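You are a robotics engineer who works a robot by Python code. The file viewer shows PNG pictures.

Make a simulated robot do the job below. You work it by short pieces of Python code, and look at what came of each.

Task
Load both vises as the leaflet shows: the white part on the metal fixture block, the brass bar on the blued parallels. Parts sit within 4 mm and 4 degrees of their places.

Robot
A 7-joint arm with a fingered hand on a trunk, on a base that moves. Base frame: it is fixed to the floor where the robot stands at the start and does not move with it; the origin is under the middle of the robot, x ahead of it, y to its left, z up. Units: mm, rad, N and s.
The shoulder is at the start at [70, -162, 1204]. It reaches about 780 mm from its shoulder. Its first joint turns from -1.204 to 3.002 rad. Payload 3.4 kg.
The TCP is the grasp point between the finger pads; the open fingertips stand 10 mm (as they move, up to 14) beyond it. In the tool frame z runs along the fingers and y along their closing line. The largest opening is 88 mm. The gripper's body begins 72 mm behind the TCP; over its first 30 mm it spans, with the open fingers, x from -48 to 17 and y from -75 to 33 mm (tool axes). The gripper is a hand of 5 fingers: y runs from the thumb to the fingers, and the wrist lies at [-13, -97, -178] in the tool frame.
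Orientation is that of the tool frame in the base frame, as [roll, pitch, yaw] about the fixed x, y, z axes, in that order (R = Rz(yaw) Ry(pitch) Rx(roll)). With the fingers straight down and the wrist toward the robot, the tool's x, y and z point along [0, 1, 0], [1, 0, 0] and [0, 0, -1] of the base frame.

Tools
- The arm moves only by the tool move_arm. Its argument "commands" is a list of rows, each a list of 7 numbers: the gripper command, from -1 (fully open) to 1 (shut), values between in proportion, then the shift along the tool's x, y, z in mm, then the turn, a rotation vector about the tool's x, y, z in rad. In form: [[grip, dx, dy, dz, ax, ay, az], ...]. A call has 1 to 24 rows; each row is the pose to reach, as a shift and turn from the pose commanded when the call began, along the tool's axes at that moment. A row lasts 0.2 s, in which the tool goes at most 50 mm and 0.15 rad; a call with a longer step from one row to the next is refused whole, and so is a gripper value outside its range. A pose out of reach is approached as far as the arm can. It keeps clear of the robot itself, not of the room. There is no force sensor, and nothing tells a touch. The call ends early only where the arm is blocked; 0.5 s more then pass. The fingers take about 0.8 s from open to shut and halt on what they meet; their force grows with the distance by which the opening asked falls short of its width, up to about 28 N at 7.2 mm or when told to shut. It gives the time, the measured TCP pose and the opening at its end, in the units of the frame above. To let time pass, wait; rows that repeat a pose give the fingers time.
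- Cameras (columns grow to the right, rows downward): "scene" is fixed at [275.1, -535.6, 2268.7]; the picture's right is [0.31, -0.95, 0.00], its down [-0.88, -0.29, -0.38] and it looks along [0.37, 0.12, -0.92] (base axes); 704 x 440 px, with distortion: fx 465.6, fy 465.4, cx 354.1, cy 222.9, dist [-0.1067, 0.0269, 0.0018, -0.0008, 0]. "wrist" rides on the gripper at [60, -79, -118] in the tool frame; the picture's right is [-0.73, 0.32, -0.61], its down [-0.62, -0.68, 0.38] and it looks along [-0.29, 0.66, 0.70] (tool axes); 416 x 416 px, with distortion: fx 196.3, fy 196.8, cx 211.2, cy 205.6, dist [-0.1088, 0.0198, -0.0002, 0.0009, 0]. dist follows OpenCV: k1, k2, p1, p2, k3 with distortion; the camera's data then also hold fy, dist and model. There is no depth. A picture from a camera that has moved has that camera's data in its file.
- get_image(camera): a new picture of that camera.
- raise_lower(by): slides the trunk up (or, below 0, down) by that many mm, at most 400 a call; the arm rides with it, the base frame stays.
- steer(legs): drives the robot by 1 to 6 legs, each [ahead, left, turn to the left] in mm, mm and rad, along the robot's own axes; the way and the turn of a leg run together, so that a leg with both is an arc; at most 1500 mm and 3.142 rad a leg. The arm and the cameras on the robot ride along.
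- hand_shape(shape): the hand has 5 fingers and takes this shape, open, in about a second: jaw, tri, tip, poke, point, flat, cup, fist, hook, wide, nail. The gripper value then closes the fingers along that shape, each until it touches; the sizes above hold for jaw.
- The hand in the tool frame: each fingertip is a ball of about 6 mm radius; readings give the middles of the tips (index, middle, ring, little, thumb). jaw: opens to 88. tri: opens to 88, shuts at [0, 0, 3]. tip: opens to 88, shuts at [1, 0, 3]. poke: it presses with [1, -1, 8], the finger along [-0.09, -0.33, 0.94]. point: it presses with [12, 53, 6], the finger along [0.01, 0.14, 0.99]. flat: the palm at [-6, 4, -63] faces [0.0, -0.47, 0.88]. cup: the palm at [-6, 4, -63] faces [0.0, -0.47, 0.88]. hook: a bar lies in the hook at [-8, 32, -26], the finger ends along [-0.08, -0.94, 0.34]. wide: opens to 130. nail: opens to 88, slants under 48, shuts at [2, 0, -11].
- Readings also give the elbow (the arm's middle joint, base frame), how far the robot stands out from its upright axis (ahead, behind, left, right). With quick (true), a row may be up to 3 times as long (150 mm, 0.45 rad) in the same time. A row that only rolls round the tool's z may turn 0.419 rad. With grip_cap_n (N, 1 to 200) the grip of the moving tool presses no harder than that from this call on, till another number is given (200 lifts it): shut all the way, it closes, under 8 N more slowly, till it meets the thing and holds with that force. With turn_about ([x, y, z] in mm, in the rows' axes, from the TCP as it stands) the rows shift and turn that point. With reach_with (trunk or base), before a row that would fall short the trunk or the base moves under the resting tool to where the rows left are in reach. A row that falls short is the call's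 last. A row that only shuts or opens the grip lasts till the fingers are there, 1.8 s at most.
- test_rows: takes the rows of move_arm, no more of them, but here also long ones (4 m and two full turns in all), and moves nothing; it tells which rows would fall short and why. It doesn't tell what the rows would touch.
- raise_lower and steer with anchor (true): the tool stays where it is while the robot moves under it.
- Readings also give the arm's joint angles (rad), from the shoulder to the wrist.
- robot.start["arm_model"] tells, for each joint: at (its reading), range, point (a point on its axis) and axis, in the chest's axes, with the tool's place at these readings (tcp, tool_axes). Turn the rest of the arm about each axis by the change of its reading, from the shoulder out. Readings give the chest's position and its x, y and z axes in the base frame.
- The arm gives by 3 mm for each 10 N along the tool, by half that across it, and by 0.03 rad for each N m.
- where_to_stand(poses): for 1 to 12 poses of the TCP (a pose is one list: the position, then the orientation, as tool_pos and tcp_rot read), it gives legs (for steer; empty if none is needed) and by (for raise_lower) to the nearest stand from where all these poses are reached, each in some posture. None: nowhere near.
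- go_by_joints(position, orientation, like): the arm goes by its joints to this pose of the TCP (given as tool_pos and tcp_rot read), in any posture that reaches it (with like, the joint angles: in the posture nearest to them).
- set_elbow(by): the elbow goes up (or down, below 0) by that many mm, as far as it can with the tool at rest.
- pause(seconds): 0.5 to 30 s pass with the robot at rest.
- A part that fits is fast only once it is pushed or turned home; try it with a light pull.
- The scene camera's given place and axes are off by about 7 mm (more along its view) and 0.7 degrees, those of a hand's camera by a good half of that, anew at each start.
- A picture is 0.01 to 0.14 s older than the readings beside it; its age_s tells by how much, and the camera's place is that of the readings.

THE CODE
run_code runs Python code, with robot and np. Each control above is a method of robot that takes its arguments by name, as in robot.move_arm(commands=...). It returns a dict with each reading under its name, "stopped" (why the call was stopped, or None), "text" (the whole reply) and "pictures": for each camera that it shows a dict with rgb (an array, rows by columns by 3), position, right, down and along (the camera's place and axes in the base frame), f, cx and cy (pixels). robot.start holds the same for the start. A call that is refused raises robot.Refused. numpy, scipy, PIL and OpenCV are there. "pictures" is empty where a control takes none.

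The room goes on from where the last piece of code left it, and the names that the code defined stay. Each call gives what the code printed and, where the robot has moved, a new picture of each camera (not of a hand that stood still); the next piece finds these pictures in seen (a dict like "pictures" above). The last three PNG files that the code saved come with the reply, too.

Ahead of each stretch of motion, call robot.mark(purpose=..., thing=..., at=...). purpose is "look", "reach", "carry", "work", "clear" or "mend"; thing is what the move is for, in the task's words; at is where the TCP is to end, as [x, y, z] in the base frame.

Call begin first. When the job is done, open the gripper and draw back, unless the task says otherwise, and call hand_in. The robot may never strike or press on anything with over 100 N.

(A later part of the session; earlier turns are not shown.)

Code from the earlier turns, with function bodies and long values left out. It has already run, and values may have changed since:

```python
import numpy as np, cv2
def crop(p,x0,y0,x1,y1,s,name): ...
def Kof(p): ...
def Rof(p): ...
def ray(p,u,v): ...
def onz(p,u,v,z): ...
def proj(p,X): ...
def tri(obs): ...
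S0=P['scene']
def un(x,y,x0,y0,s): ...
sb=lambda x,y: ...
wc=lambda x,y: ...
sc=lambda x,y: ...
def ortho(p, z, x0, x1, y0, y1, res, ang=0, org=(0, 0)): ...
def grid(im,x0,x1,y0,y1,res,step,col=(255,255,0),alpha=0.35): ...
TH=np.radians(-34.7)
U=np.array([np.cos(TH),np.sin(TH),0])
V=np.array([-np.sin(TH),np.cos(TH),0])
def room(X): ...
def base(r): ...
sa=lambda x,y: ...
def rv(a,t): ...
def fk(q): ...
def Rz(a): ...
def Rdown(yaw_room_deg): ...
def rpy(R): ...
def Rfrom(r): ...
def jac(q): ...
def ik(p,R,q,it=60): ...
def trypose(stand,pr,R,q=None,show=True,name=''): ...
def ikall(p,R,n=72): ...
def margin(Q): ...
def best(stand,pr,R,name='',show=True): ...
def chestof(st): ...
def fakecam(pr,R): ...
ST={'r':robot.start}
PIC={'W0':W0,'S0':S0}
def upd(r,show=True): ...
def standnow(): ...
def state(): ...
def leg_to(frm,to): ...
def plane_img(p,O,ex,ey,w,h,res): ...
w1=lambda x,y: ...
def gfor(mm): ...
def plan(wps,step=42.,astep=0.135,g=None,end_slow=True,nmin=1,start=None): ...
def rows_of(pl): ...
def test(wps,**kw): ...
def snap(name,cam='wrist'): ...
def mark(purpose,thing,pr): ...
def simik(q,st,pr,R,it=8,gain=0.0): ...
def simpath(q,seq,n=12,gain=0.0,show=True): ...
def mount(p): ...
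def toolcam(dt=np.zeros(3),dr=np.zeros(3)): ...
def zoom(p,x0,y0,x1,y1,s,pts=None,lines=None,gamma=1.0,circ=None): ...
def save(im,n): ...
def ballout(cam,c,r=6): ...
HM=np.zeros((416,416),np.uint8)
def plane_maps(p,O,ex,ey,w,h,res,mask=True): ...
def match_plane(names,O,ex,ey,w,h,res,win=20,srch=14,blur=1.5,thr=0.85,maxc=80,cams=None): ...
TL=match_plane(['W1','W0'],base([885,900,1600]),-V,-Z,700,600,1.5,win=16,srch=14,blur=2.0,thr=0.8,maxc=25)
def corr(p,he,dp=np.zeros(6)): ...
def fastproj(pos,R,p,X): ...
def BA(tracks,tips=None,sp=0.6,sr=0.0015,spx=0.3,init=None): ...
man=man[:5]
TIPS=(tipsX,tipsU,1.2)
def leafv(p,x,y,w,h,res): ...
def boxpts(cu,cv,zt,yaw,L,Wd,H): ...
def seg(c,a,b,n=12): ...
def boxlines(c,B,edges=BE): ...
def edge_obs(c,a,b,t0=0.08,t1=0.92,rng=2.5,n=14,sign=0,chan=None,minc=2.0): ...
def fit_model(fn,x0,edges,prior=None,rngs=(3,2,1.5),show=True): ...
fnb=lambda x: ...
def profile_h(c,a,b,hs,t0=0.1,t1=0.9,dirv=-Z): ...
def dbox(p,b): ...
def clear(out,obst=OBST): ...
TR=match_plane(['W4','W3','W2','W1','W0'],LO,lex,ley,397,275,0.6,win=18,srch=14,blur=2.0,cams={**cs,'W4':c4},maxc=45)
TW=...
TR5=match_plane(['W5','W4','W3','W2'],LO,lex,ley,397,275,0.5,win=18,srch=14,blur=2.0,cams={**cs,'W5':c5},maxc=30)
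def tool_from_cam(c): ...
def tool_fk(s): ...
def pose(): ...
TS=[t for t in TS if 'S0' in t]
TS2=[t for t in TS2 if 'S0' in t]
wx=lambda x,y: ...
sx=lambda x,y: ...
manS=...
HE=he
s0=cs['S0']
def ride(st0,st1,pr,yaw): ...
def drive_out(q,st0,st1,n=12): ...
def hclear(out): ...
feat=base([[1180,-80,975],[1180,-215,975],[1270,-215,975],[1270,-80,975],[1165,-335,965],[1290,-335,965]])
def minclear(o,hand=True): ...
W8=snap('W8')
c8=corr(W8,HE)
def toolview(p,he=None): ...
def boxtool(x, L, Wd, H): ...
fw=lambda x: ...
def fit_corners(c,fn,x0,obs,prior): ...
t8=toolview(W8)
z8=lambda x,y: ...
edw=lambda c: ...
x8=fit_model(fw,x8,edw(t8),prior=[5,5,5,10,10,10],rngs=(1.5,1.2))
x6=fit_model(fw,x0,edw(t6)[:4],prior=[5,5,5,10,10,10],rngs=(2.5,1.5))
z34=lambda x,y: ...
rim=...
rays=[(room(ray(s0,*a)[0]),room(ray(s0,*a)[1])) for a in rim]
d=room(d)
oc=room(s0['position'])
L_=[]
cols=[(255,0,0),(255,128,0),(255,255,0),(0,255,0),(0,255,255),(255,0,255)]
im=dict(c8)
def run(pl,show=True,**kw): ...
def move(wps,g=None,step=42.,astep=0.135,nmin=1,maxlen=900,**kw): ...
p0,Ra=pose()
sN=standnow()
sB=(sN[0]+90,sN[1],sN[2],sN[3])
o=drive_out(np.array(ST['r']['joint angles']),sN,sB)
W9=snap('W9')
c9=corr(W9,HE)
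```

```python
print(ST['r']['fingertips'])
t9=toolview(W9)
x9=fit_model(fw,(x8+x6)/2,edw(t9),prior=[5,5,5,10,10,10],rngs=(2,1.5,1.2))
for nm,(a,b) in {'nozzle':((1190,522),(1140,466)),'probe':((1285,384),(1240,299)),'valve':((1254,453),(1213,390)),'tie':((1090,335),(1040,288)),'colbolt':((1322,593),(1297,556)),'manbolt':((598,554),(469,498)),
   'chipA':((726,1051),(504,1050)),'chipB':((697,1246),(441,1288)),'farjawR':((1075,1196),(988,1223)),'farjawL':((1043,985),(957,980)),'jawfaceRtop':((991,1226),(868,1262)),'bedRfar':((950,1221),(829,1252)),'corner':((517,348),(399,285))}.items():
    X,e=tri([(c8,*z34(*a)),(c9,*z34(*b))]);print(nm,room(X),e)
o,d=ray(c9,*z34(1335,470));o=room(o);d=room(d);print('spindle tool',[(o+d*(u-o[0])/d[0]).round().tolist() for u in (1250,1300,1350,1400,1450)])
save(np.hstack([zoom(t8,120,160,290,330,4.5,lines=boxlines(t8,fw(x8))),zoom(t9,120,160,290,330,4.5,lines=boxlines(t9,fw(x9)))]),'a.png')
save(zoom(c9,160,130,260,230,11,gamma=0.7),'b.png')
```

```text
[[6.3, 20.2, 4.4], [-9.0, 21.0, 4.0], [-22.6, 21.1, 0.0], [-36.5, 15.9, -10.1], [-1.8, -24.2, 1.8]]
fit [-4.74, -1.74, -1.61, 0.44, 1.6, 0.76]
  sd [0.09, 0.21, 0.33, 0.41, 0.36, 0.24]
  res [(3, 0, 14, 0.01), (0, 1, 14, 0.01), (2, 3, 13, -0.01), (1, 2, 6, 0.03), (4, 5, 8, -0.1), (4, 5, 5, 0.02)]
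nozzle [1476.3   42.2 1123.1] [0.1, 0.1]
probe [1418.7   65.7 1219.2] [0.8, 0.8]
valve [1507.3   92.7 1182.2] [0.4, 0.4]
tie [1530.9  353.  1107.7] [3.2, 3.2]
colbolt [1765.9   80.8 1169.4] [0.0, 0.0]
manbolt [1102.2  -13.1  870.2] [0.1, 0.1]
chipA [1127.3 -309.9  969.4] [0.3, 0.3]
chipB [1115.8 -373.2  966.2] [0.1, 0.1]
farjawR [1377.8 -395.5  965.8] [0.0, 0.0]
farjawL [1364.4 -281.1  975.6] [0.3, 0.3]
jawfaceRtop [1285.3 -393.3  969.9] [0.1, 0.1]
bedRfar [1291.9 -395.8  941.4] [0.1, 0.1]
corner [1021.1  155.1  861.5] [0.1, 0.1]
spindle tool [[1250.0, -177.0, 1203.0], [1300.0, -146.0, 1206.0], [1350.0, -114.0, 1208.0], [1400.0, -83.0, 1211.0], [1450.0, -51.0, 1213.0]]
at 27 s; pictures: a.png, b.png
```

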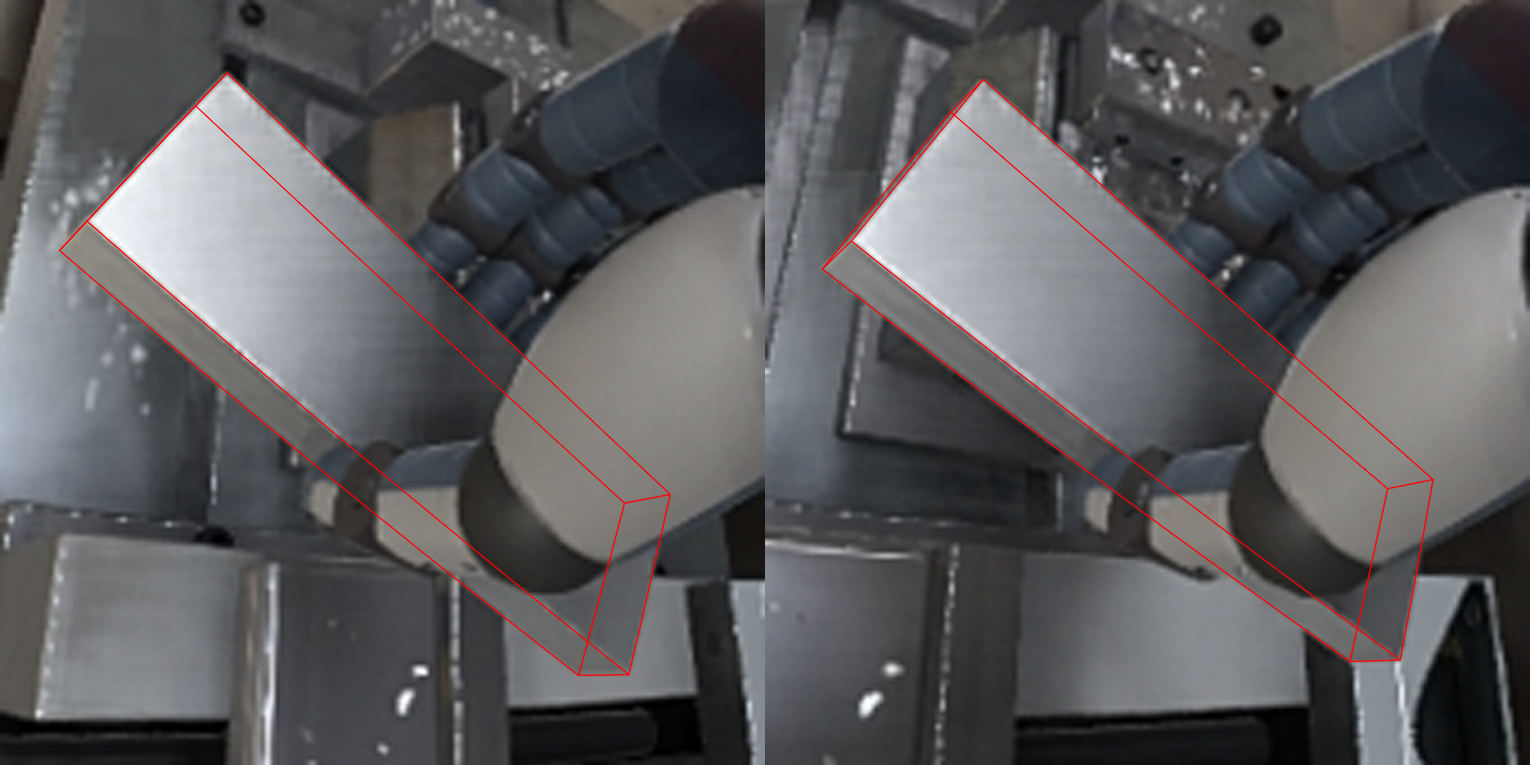

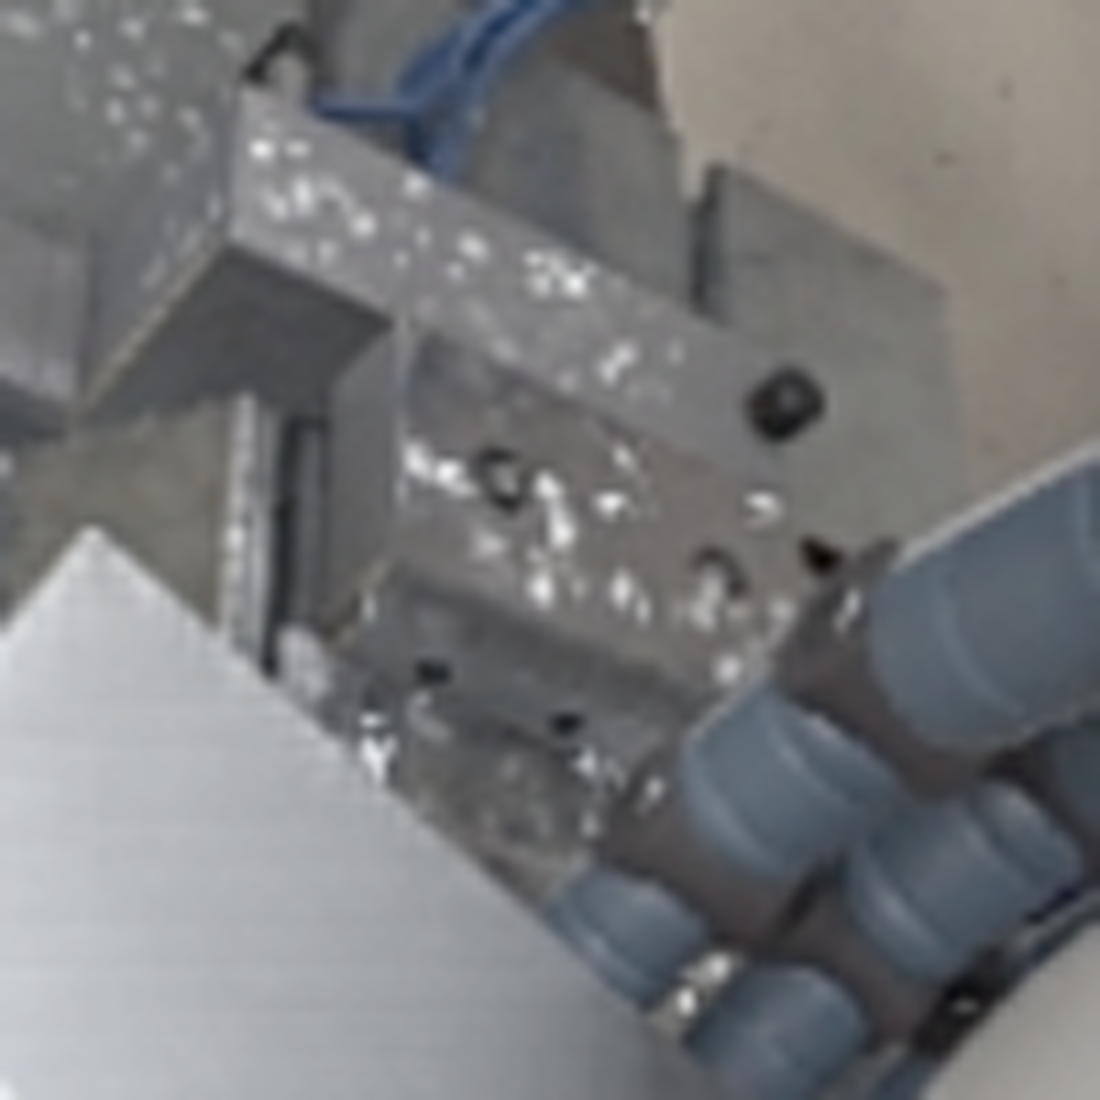

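```python
sN=standnow();qn=ST['r']['joint angles'];pn=room(pose()[0])
for M in [(550,-200,50,1291),(545,-190,45,1291),(540,-170,50,1291)]:
  for gain in (0.0,0.05):
    print(M,gain)
    q,out=simpath(qn,[(sN,pn,Rdown(64.5)),(M,pn,Rdown(64.5)),(M,[1235,-255,1015],Rdown(88)),(M,[1222,-147,1005],Rdown(91)),(M,[1222,-147,980],Rdown(91))],gain=gain);print({k:int(v) for k,v in minclear(out,False).items()},'min margin %.2f'%min(margin(o[0]) for o in out))
```

```text
(550, -200, 50, 1291) 0.0
   -> [1130.6 -263.2 1077.9] err 0.0 m 0.02 [2.54, 2.12, -2.14, 1.82, 1.48, -1.39, -0.46] elbow [ 886.4 -478.6 1165. ] sh [ 718.6 -250.1 1291. ]
   -> [1235 -255 1015] err 0.0 m 0.01 [1.86, 1.35, -2.55, 0.84, 2.85, -1.08, -1.68] elbow [1002.3 -375.6 1292.3] sh [ 718.5 -250.1 1291. ]
   -> [1222 -147 1005] err 0.1 m 0.00 [1.82, 1.19, -2.52, 0.99, 2.86, -0.89, -1.56] elbow [1018.1 -330.3 1300.5] sh [ 718.5 -250.1 1291. ]
   -> [1222 -147  980] err 0.1 m 0.00 [1.65, 1.18, -2.37, 0.94, 2.86, -0.88, -1.59] elbow [1019.4 -325.2 1281.4] sh [ 718.5 -250.1 1291. ]
{'bracket': 383, 'post': 352, 'postR': 91, 'bottle': 685} min margin 0.00
(550, -200, 50, 1291) 0.05
   -> [1130.6 -263.2 1077.9] err 0.0 m 0.20 [2.27, 2.05, -2.05, 1.82, 1.59, -1.21, -0.46] elbow [ 884.8 -497.3 1204.5] sh [ 718.6 -250.1 1291. ]
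   -> [1235 -255 1015] err 0.0 m 0.04 [1.84, 1.36, -2.5, 0.84, 2.83, -1.08, -1.67] elbow [1001.7 -376.9 1290.5] sh [ 718.5 -250.1 1291. ]
   -> [1222 -147 1005] err 0.0 m 0.29 [1.59, 1.26, -2.09, 0.99, 2.57, -0.94, -1.42] elbow [1013.9 -344.4 1279.4] sh [ 718.5 -250.1 1291. ]
   -> [1222 -147  980] err 0.0 m 0.37 [1.33, 1.25, -1.8, 0.94, 2.49, -0.94, -1.42] elbow [1013.  -341.2 1255.7] sh [ 718.5 -250.1 1291. ]
{'bracket': 383, 'post': 352, 'postR': 72, 'bottle': 685} min margin 0.00
(545, -190, 45, 1291) 0.0
   -> [1130.6 -263.2 1077.9] err 0.0 m 0.09 [2.64, 2.02, -2.32, 1.77, 1.51, -1.32, -0.47] elbow [ 884.3 -484.8 1179.9] sh [ 708.6 -254.6 1291. ]
   -> [1235 -255 1015] err 1.3 m 0.00 [1.67, 1.22, -2.37, 0.73, 2.86, -1.13, -1.69] elbow [ 998.2 -365.6 1283.6] sh [ 708.5 -254.6 1291. ]
   -> [1222 -147 1005] err 0.0 m 0.02 [1.7, 1.08, -2.38, 0.9, 2.84, -0.94, -1.55] elbow [1010.9 -324.1 1291. ] sh [ 708.5 -254.6 1291. ]
   -> [1222 -147  980] err 0.0 m 0.00 [1.57, 1.06, -2.29, 0.84, 2.86, -0.93, -1.6] elbow [1011.9 -317.2 1272.6] sh [ 708.5 -254.6 1291. ]
{'bracket': 383, 'post': 347, 'postR': 85, 'bottle': 685} min margin 0.00
(545, -190, 45, 1291) 0.05
   -> [1130.6 -263.2 1077.9] err 0.0 m 0.28 [2.32, 1.92, -2.18, 1.77, 1.64, -1.14, -0.47] elbow [ 883.9 -501.  1221.7] sh [ 708.5 -254.6 1291. ]
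   -> [1235 -255 1015] err 0.0 m 0.05 [1.64, 1.23, -2.28, 0.73, 2.81, -1.14, -1.67] elbow [ 997.2 -367.9 1280.5] sh [ 708.5 -254.6 1291. ]
   -> [1222 -147 1005] err 0.0 m 0.34 [1.49, 1.14, -1.94, 0.9, 2.52, -1.0, -1.41] elbow [1006.6 -337.8 1268.4] sh [ 708.5 -254.6 1291. ]
   -> [1222 -147  980] err 0.0 m 0.40 [1.28, 1.12, -1.67, 0.84, 2.41, -1.02, -1.41] elbow [1004.7 -333.5 1243. ] sh [ 708.5 -254.6 1291. ]
{'bracket': 383, 'post': 352, 'postR': 69, 'bottle': 685} min margin 0.01
(540, -170, 50, 1291) 0.0
   -> [1130.6 -263.2 1077.9] err 0.0 m 0.00 [2.5, 2.13, -2.07, 1.72, 1.52, -1.41, -0.57] elbow [ 872.3 -453.9 1169.4] sh [ 708.6 -220.1 1291. ]
   -> [1235 -255 1015] err 4.5 m 0.00 [1.61, 1.33, -2.33, 0.62, 2.86, -1.23, -1.76] elbow [ 995.3 -337.4 1275.2] sh [ 708.5 -220.1 1291. ]
   -> [1222 -147 1005] err 0.0 m 0.08 [1.7, 1.24, -2.34, 0.89, 2.78, -0.99, -1.58] elbow [1004.9 -311.7 1286.7] sh [ 708.5 -220.1 1291. ]
   -> [1222 -147  980] err 0.1 m 0.00 [1.57, 1.21, -2.29, 0.83, 2.86, -0.97, -1.65] elbow [1007.3 -301.8 1272.4] sh [ 708.5 -220.1 1291. ]
{'bracket': 380, 'post': 331, 'postR': 116, 'bottle': 684} min margin 0.00
(540, -170, 50, 1291) 0.05
   -> [1130.6 -263.2 1077.9] err 0.0 m 0.18 [2.23, 2.06, -1.99, 1.72, 1.65, -1.23, -0.58] elbow [ 869.5 -471.8 1207.5] sh [ 708.6 -220.1 1291. ]
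   -> [1235 -255 1015] err 3.6 m 0.00 [1.61, 1.33, -2.32, 0.62, 2.86, -1.23, -1.76] elbow [ 995.3 -337.6 1275. ] sh [ 708.5 -220.1 1291. ]
   -> [1222 -147 1005] err 0.0 m 0.30 [1.49, 1.29, -1.96, 0.89, 2.56, -1.03, -1.48] elbow [1001.3 -320.8 1271.1] sh [ 708.5 -220.1 1291. ]
   -> [1222 -147  980] err 0.0 m 0.36 [1.25, 1.26, -1.7, 0.83, 2.5, -1.03, -1.5] elbow [1000.9 -315.4 1249.4] sh [ 708.5 -220.1 1291. ]
{'bracket': 381, 'post': 345, 'postR': 98, 'bottle': 684} min margin 0.00
at 27 s; pictures: none, as the robot has not moved
```

```python
M1=(552,-210,48,1291)
mark('carry','white part',[1222,-147,985])
r=upd(robot.steer(legs=[leg_to(standnow(),M1)],anchor=True))
print(r['fingertips'])
W10=snap('W10');t10=toolview(W10)
x10=fit_model(fw,(x8+x9)/2,edw(t10),prior=[5,5,5,10,10,10],rngs=(2.5,1.5,1.2))
sN=standnow();qn=r['joint angles'];pn=room(pose()[0])
for lk,yl in [([1225,-245,1015],76),([1235,-240,1012],80)]:
    q,out=simpath(qn,[(sN,pn,Rdown(64.5)),(sN,lk,Rdown(yl)),(sN,[1222,-147,1005],Rdown(91)),(sN,[1222,-147,980],Rdown(91))],gain=0.05);print({k:int(v) for k,v in minclear(out,False).items()},'min margin %.2f'%min(margin(o[0]) for o in out))
    print(proj(fakecam(lk,Rdown(yl)),feat[:4]).round().tolist())
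```

```text
t 30.9 tcp(room) [1130.4 -261.3 1077.3] yaw 64.63 zdir [0.003, 0.0, -1.0] gap 28.5 stopped None
   stand [ 554.  -209.6   48.1 1291.3] q [1.826, 1.911, -1.854, 1.85, 1.721, -0.949, -0.419] elbow [ 892.6 -517.7 1265.8] out [400.0, 261.0, 261.0, 553.0]
[[3.7, 21.3, 2.6], [-9.2, 21.3, 3.8], [-22.6, 21.1, 0.0], [-36.5, 15.9, -10.1], [0.3, -24.2, 2.2]]
fit [-4.51, -2.03, -1.74, 0.66, 2.0, 2.79]
  sd [0.08, 0.22, 0.33, 0.39, 0.37, 0.25]
  res [(3, 0, 14, 0.02), (0, 1, 14, 0.01), (2, 3, 14, -0.01), (1, 2, 6, 0.07), (4, 5, 8, -0.03), (4, 5, 5, 0.01)]
   -> [1225 -245 1015] err 0.0 m 0.47 [1.64, 1.49, -2.04, 1.16, 2.39, -0.85, -1.19] elbow [ 983.2 -430.6 1281.9] sh [ 720.8 -265.2 1291.3]
   -> [1222 -147 1005] err 0.0 m 0.46 [1.42, 1.23, -1.8, 1.01, 2.4, -0.96, -1.31] elbow [1015.4 -359.1 1265.5] sh [ 720.8 -265.2 1291.3]
   -> [1222 -147  980] err 0.0 m 0.45 [1.23, 1.2, -1.59, 0.96, 2.34, -0.96, -1.33] elbow [1014.4 -354.1 1244.6] sh [ 720.8 -265.2 1291.3]
{'bracket': 429, 'post': 371, 'postR': 55, 'bottle': 770} min margin 0.45
[[181.0, 122.0], [147.0, 205.0], [222.0, 241.0], [232.0, 159.0]]
   -> [1235 -240 1012] err 0.0 m 0.37 [1.58, 1.41, -2.03, 1.03, 2.49, -0.92, -1.33] elbow [ 994.8 -410.3 1279.7] sh [ 720.8 -265.2 1291.3]
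   -> [1222 -147 1005] err 0.0 m 0.45 [1.41, 1.23, -1.79, 1.01, 2.39, -0.96, -1.31] elbow [1015.3 -359.3 1264.9] sh [ 720.8 -265.2 1291.3]
   -> [1222 -147  980] err 0.0 m 0.45 [1.22, 1.2, -1.58, 0.96, 2.34, -0.96, -1.33] elbow [1014.3 -354.2 1244.1] sh [ 720.8 -265.2 1291.3]
{'bracket': 429, 'post': 371, 'postR': 55, 'bottle': 770} min margin 0.37
[[183.0, 122.0], [140.0, 201.0], [218.0, 244.0], [233.0, 161.0]]
at 31 s; pictures: scene, wrist
```

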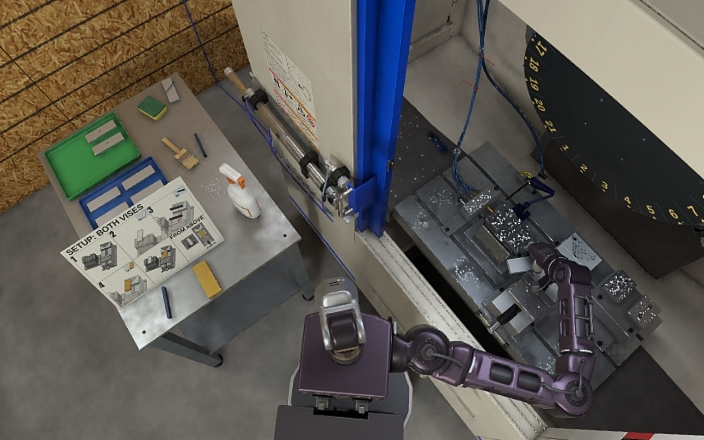

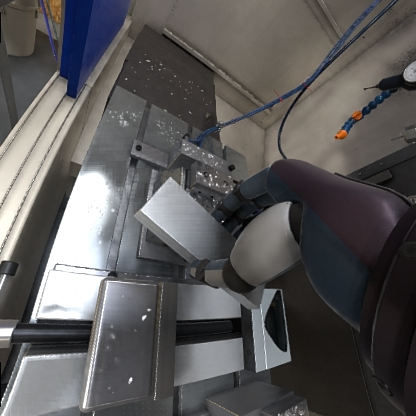

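```python
mark('carry','white part',[1222,-147,985])
move([([1222,-242,1015],Rdown(78))],step=32)
W11=snap('W11');c11=corr(W11,HE)
save(zoom(c11,100,60,300,260,7,gamma=0.7),'a.png')
```

```text
t 32.5 tcp(room) [1222.8 -242.8 1015.1] yaw 77.98 zdir [-0.001, -0.005, -1.0] gap 28.5 stopped None
   stand [ 553.2 -209.1   48.1 1291.6] q [1.742, 1.473, -2.159, 1.154, 2.412, -0.867, -1.229] elbow [ 983.5 -424.9 1283.6] out [479.0, 261.0, 261.0, 641.0]
at 32 s; pictures: scene, wrist, a.png
```

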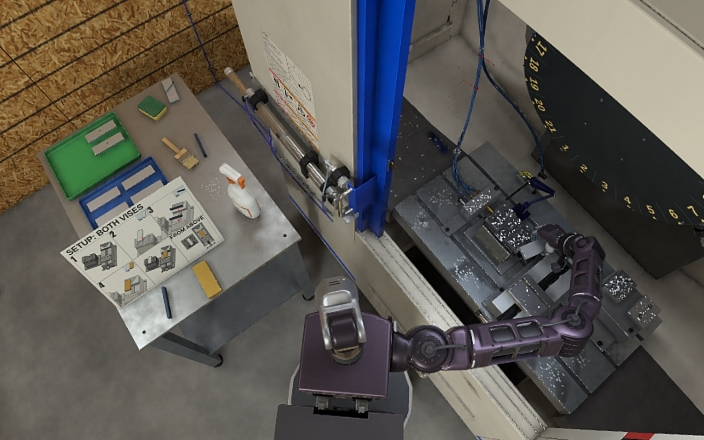

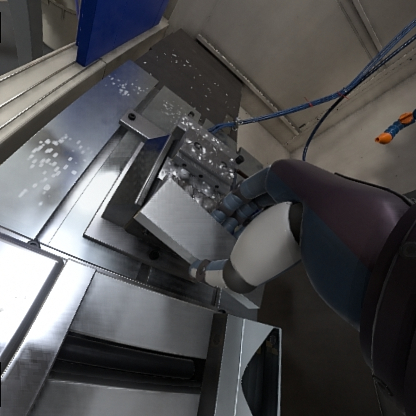

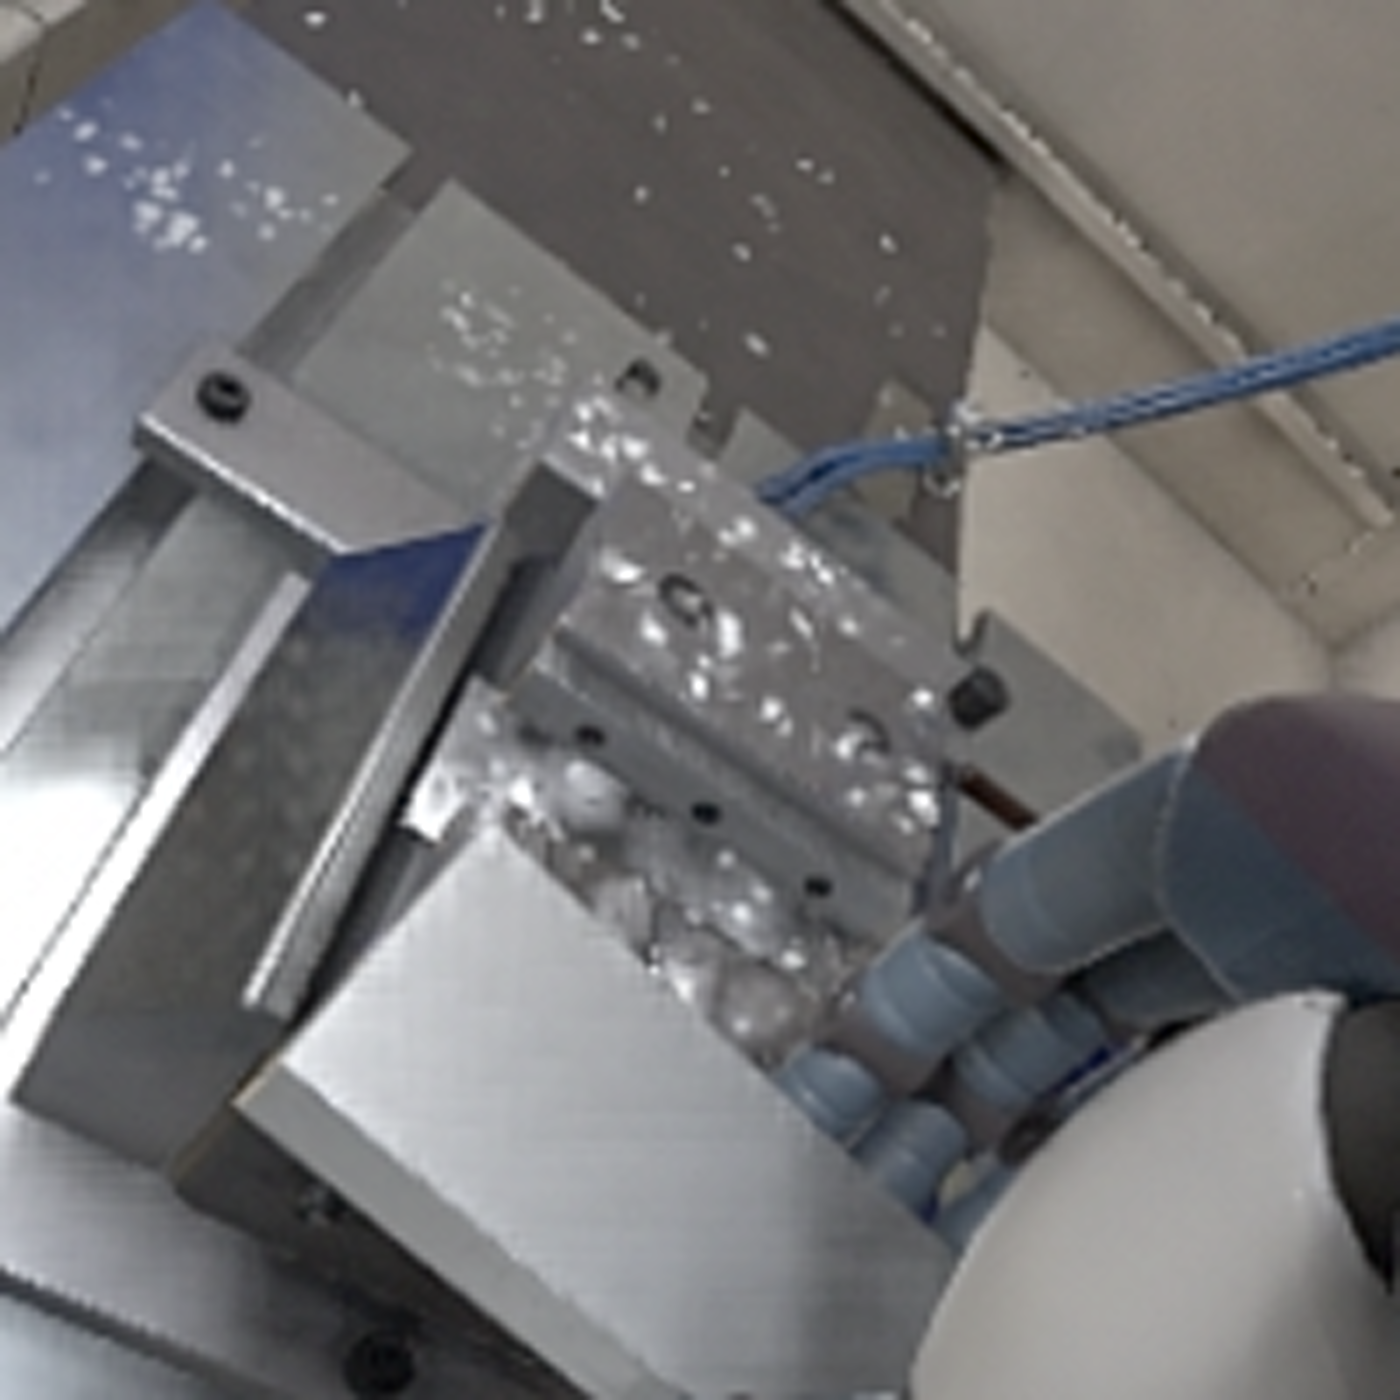

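```python
c10=corr(W10,HE)
save(zoom(c10,120,130,260,280,9,gamma=0.7),'a.png')
save(zoom(c11,60,110,260,300,7,gamma=0.6),'b.png')
save(zoom(c11,160,120,250,210,15,gamma=0.8),'c.png')
```

```text
at 32 s; pictures: a.png, b.png, c.png
```

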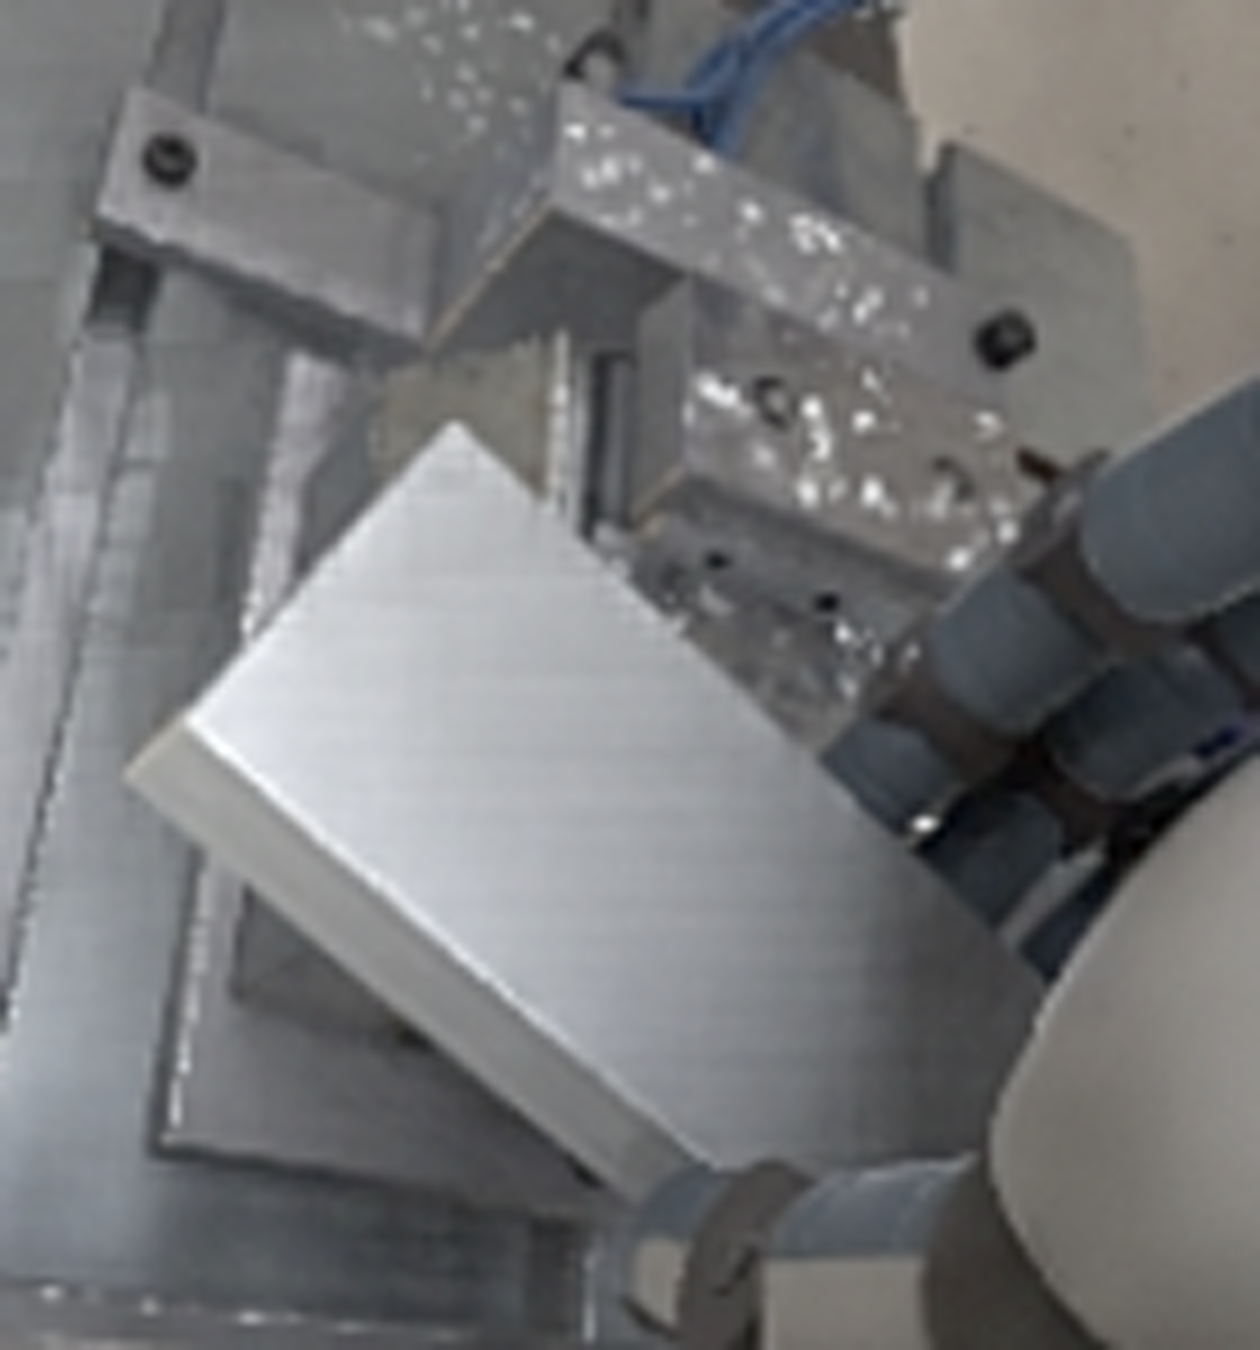

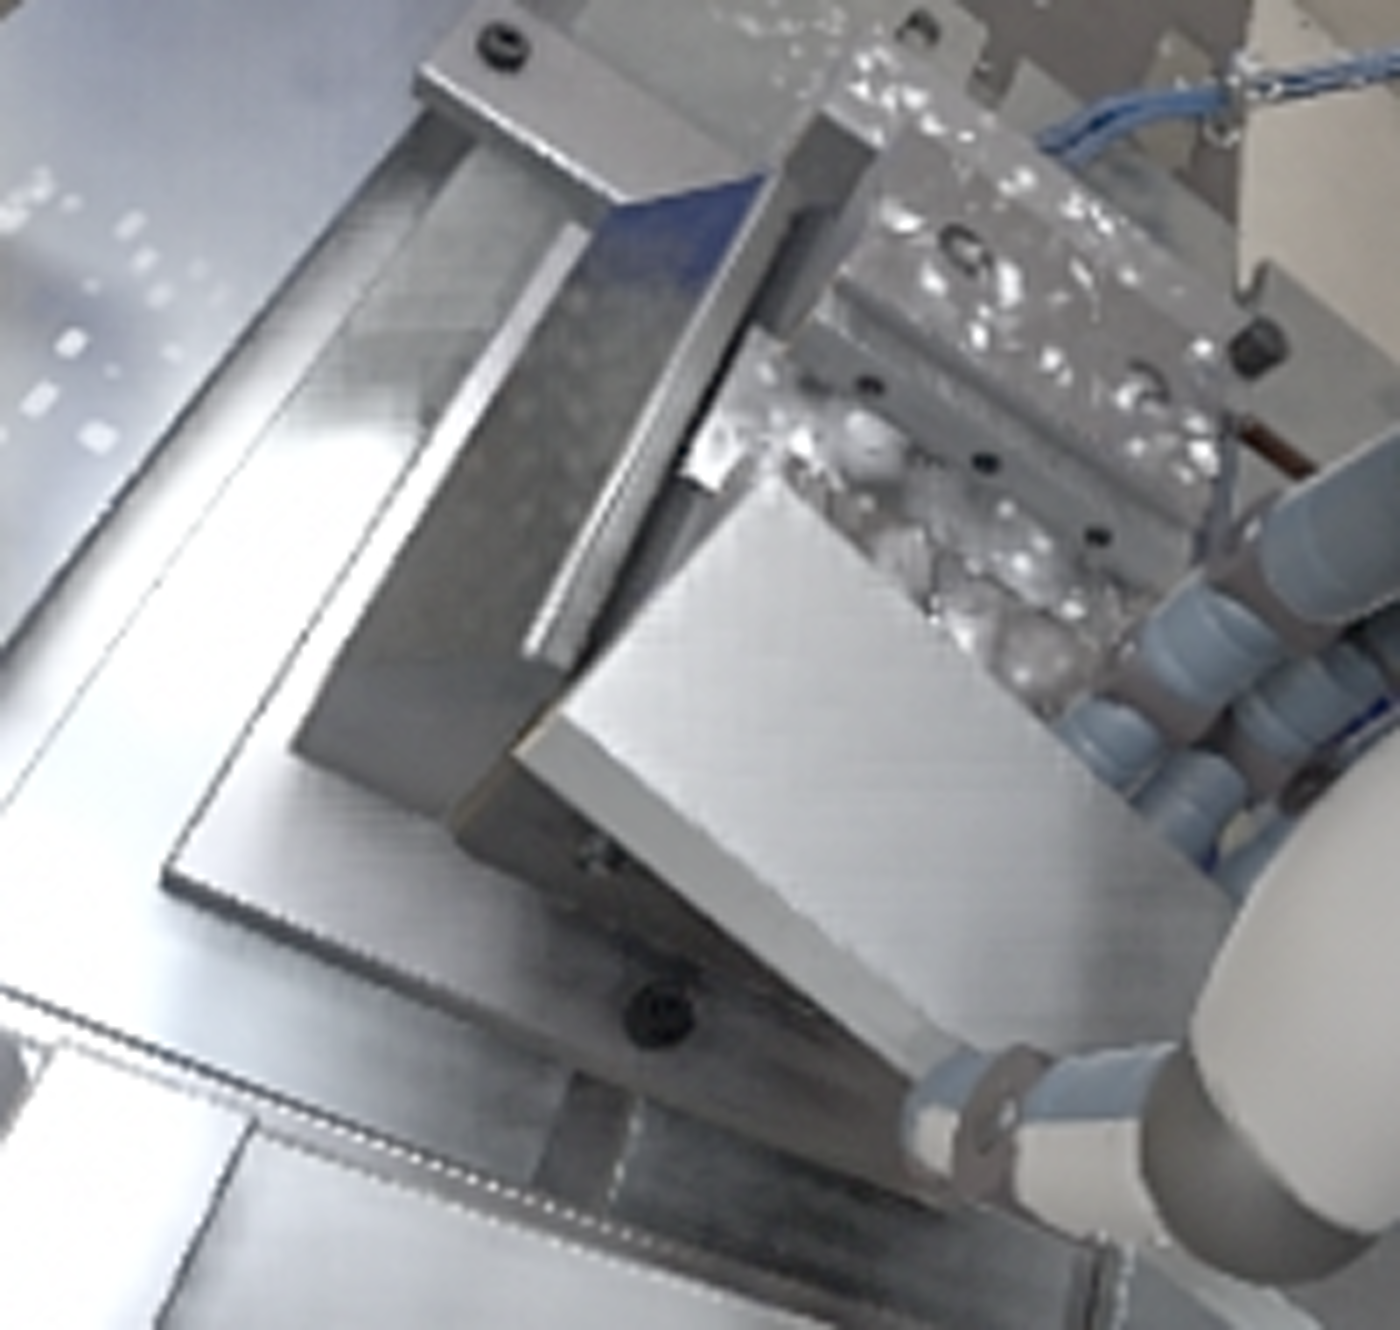

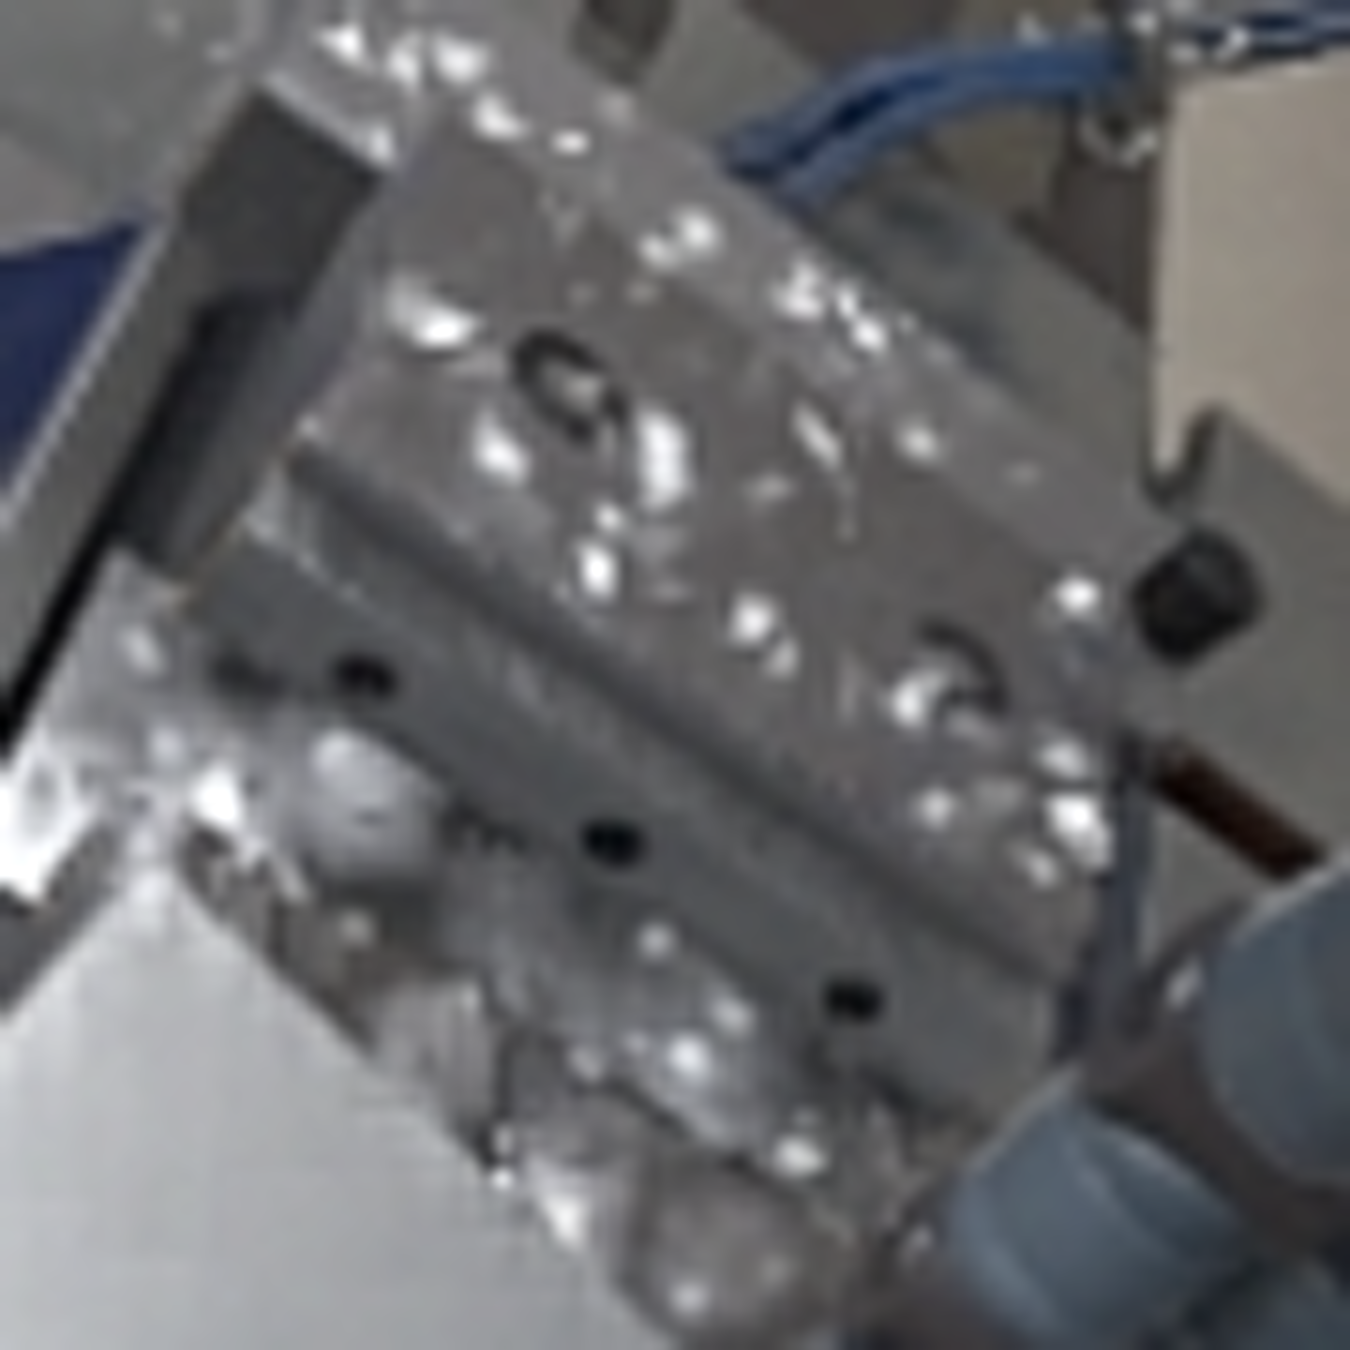

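```python
a10=lambda x,y:un(x,y,120,130,9);b11=lambda x,y:un(x,y,60,110,7);d11=lambda x,y:un(x,y,160,120,15);a11=lambda x,y:un(x,y,100,60,7);b9=lambda x,y:un(x,y,160,130,11)
FM={'manbolt':{'W8':z34(598,554),'W9':z34(469,498),'W10':a10(170,159),'W11':b11(503,46),'S0':sc(230,398),'W1':wx(47,99)},
'manbolt2':{'W9':b9(785,404),'W10':a10(1004,340),'W11':d11(1198,598),'S0':sx(1165,32),'W1':wx(415,35)},
'hole1':{'W9':b9(432,670),'W10':a10(715,558),'W11':d11(366,676)},
'hole2':{'W9':b9(567,722),'W10':a10(826,601),'W11':d11(612,842)},
'cb1':{'W9':b9(504,479),'W10':a10(773,400),'W11':d11(569,386)},
'cb2':{'W9':b9(716,573),'W10':a10(949,480),'W11':d11(958,672)},
'chip1':{'W9':b9(541,586),'W10':a10(807,492),'W11':d11(597,570)},
'chip2':{'W9':b9(626,594),'W10':a10(872,494),'W11':d11(752,621)},
'chip3':{'W9':b9(763,506),'W10':a10(991,421),'W11':d11(1077,595)},
'chip4':{'W9':b9(488,545),'W10':a10(764,456),'W11':d11(499,455)},
'mancorner':{'W9':b9(232,243),'W10':a10(553,208),'W11':d11(262,88)},
'baseNR':{'W10':a10(165,1140),'W11':b11(166,868),'S0':sc(445,578),'W1':wx(216,785)},
'baseNL':{'W10':a10(293,352),'W11':b11(570,223),'S0':sx(838,475),'W1':wx(113,205)},
'wedgeNR':{'W10':a10(232,997),'W11':b11(292,748)},
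'wedgeTR':{'W11':b11(527,652),'S0':sx(1297,700),'W1':wx(472,730)},
'boltR':{'W11':b11(660,1016),'S0':sx(1395,702)},
'tabcorner':{'W8':z34(517,348),'W9':z34(399,285),'W11':a11(218,0)},
'chipA':{'W8':z34(726,1051),'W9':z34(504,1050)},'chipB':{'W8':z34(697,1246),'W9':z34(441,1288)},
'nozzle':{'W8':z34(1190,522),'W9':z34(1140,466)}}
del FM['tabcorner']['W11']
camsM={k:corr(PIC[k],HE) for k in('W8','W9','W10','W11')};camsM['S0']=s0
HMbak=HM.copy();cv2.fillPoly(HM,[np.array([[128,215],[168,172],[230,215],[275,290],[262,315],[240,312]],np.int32)],255)
TT=match_plane(['W9','W10','W8','W11','S0'],base([1000,200,861]),U,-V,450,470,1.0,win=14,srch=10,blur=1.5,cams=camsM,maxc=40,thr=0.75)
TT2=match_plane(['W9','W10','W8','W11'],base([1000,700,830]),U,-V,500,520,1.6,win=14,srch=10,blur=1.5,cams=camsM,maxc=30,thr=0.75)
TT3=match_plane(['W9','W10','W8','S0'],base([1070,-270,968]),U,-V,110,140,0.5,win=14,srch=10,blur=1.5,cams=camsM,maxc=12,thr=0.75)
print(len(TT),len(TT2),len(TT3),{k:sum(k in t for t in TT+TT2+TT3) for k in camsM})
BASET=TR+TR5+TW+TL+man[:3]+TS+TS2+manS[:2]+manS[6:10]
he,HS,cs,X,dp=BA(BASET+TT+TT2+TT3+list(FM.values()),tips=TIPS);HE=he
FP={}
for (k,t),x in zip(FM.items(),X[-len(FM):]):
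    FP[k]=room(x);print(k,room(x),[round(float(np.linalg.norm(proj(cs[c],x)[0]-uv)),1) for c,uv in t.items()])
print(dict(zip(sorted(cs),np.round(dp,3).tolist())))
```

```text
43 24 10 {'W8': 39, 'W9': 72, 'W10': 70, 'W11': 37, 'S0': 28}
median px 0.04 he [-2.94, 1.43, 3.01] [-0.0003, -0.0067, -0.0001] sd [0.5723, 0.6359, 1.2725, 0.0014, 0.0012, 0.001]
scene [-1.5144, -5.0168, 3.6631, -0.0025, -0.0029, 0.007]
manbolt [1102.4  -15.5  873.1] [0.3, 0.2, 0.2, 0.1, 0.2, 0.1]
manbolt2 [1301.4  -15.4  935.7] [0.1, 0.1, 0.2, 0.4, 0.1]
hole1 [1199.1 -130.   956.4] [0.1, 0.1, 0.0]
hole2 [1224.9 -130.6  956.7] [0.2, 0.0, 0.1]
cb1 [1202.8 -100.1  970.2] [0.2, 0.2, 0.0]
cb2 [1248.5  -98.8  968.6] [0.1, 0.2, 0.1]
chip1 [1210.9 -117.2  969.4] [0.2, 0.2, 0.0]
chip2 [1224.9 -114.2  972.2] [0.3, 0.2, 0.0]
chip3 [1258.4  -81.8  971.7] [0.3, 0.1, 0.1]
chip4 [1198.1 -116.7  973.1] [0.1, 0.1, 0.0]
mancorner [1173.1  -35.2  928.5] [0.0, 0.0, 0.0]
baseNR [1136.9 -232.7  874.6] [0.1, 0.1, 0.2, 0.1]
baseNL [1138.6  -55.4  873.7] [0.1, 0.1, 0.2, 0.2]
wedgeNR [1145.2 -204.7  876.3] [0.0, 0.0]
wedgeTR [1167.1 -206.7  950.6] [0.0, 0.2, 0.1]
boltR [1226.5 -222.7  876. ] [0.1, 0.2]
tabcorner [1021.7  151.3  864.1] [0.0, 0.0]
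chipA [1127.5 -309.9  969.5] [0.1, 0.1]
chipB [1116.2 -373.   966. ] [0.0, 0.0]
nozzle [1469.    36.1 1123.8] [0.1, 0.1]
{'S0': [0.0, 0.0, 0.0, 0.0, 0.0, 0.0], 'W0': [0.144, -0.048, 0.006, -0.001, -0.0, 0.001], 'W1': [-0.543, -0.457, 0.178, -0.0, -0.0, 0.001], 'W10': [0.236, 0.308, 0.782, 0.001, 0.0, -0.001], 'W11': [-0.137, 0.224, -0.491, -0.001, -0.001, -0.0], 'W2': [0.694, 0.597, -0.14, -0.0, -0.001, -0.001], 'W3': [-0.722, 0.052, -0.15, 0.002, 0.0, -0.0], 'W4': [0.091, 0.163, 0.078, 0.001, 0.0, -0.001], 'W5': [0.437, -0.349, -0.178, -0.001, -0.0, 0.0], 'W8': [-0.106, -0.47, -0.138, -0.0, 0.001, 0.001], 'W9': [-0.133, -0.045, 0.064, -0.0, 0.0, 0.0]}
at 32 s; pictures: none, as the robot has not moved
```

```python
c11=cs['W11'];c10=cs['W10'];c9=cs['W9'];c8=cs['W8'];s0=cs['S0']
def onplane(p,uv,ax,val):
    o,d=ray(p,*uv);o=room(o);d=room(d);return o+d*(val-o[ax])/d[ax]
for nm,a in {'top outer front':(440,112),'top inner front':(305,432),'wall top':(290,455),'step inner':(272,490),'step outer':(250,523),'bottom':(178,600),'top inner rear':(1078,980),'rear outer':(1125,690)}.items():
    print(nm,'z970',onplane(c11,d11(*a),2,970),'u1185',onplane(c11,d11(*a),0,1185.5),'v',onplane(c11,d11(*a),1,-130))
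MA=np.radians(-0.55)
def mach(u,v,z,c=(1225.5,-145)):  # fixture-centred machine axes -> room
    return np.array([c[0]+np.cos(MA)*u-np.sin(MA)*v,c[1]+np.sin(MA)*u+np.cos(MA)*v,z])
vs=np.arange(-12,32,1.)
for c in (c11,c10):
    print(room(c['position']))
    pr=profile_h(c,base(mach(-36,0,970)),base(mach(30 if c is c11 else 15,0,970)),vs,0,1,dirv=V)
    print(dict(zip(vs.astype(int).tolist(),pr.round().astype(int).tolist())))
ims=[grid(ortho(c,970,-60,60,-70,80,0.2,ang=TH+MA,org=base(mach(0,0,0))[:2]),-60,60,-70,80,0.2,20,alpha=0.2) for c in (c11,c10,s0)]
ims.append(np.zeros_like(ims[0]))
save(np.vstack([np.hstack(ims[:2]),np.hstack(ims[2:])]),'a.png')
```

```text
top outer front z970 [1182.8  -78.5  970. ] u1185 [1185.5  -60.8  957.5] v [1175.1 -130.  1006.2]
top inner front z970 [1183.3 -124.4  970. ] u1185 [1185.5 -112.8  959.8] v [1182.2 -130.   974.9]
wall top z970 [1182.9 -127.7  970. ] u1185 [1185.5 -114.3  958. ] v [1182.5 -130.   972.1]
step inner z970 [1182.7 -132.2  970. ] u1185 [1185.5 -118.   957. ] v [1183.2 -130.   968. ]
step outer z970 [1182.2 -136.7  970. ] u1185 [1185.5 -119.9  954.2] v [1183.5 -130.   963.7]
bottom z970 [1179.6 -147.9  970. ] u1185 [1185.5 -117.5  939.2] v [1183.1 -130.   951.9]
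top inner rear z970 [1266.8 -126.1  970. ] u1185 [1185.5 -250.3 1080.2] v [1264.3 -130.   973.5]
rear outer z970 [1267.3  -87.   970. ] u1185 [1185.5 -238.3 1080.4] v [1244.  -130.  1001.4]
[1148.6 -306.7 1130.3]
{-12: 85, -11: 82, -10: 82, -9: 82, -8: 80, -7: 76, -6: 70, -5: 62, -4: 54, -3: 52, -2: 54, -1: 54, 0: 51, 1: 50, 2: 52, 3: 56, 4: 60, 5: 62, 6: 64, 7: 68, 8: 71, 9: 70, 10: 67, 11: 65, 12: 62, 13: 58, 14: 51, 15: 46, 16: 46, 17: 50, 18: 55, 19: 61, 20: 67, 21: 74, 22: 79, 23: 81, 24: 82, 25: 86, 26: 90, 27: 92, 28: 92, 29: 92, 30: 93, 31: 96}
[1042.5 -307.5 1191.7]
{-12: 53, -11: 52, -10: 50, -9: 50, -8: 50, -7: 51, -6: 52, -5: 53, -4: 53, -3: 55, -2: 56, -1: 58, 0: 58, 1: 57, 2: 54, 3: 50, 4: 50, 5: 53, 6: 59, 7: 63, 8: 65, 9: 65, 10: 62, 11: 59, 12: 57, 13: 56, 14: 53, 15: 50, 16: 47, 17: 46, 18: 47, 19: 51, 20: 59, 21: 70, 22: 79, 23: 85, 24: 88, 25: 91, 26: 94, 27: 97, 28: 99, 29: 101, 30: 105, 31: 108}
at 32 s; pictures: a.png
```

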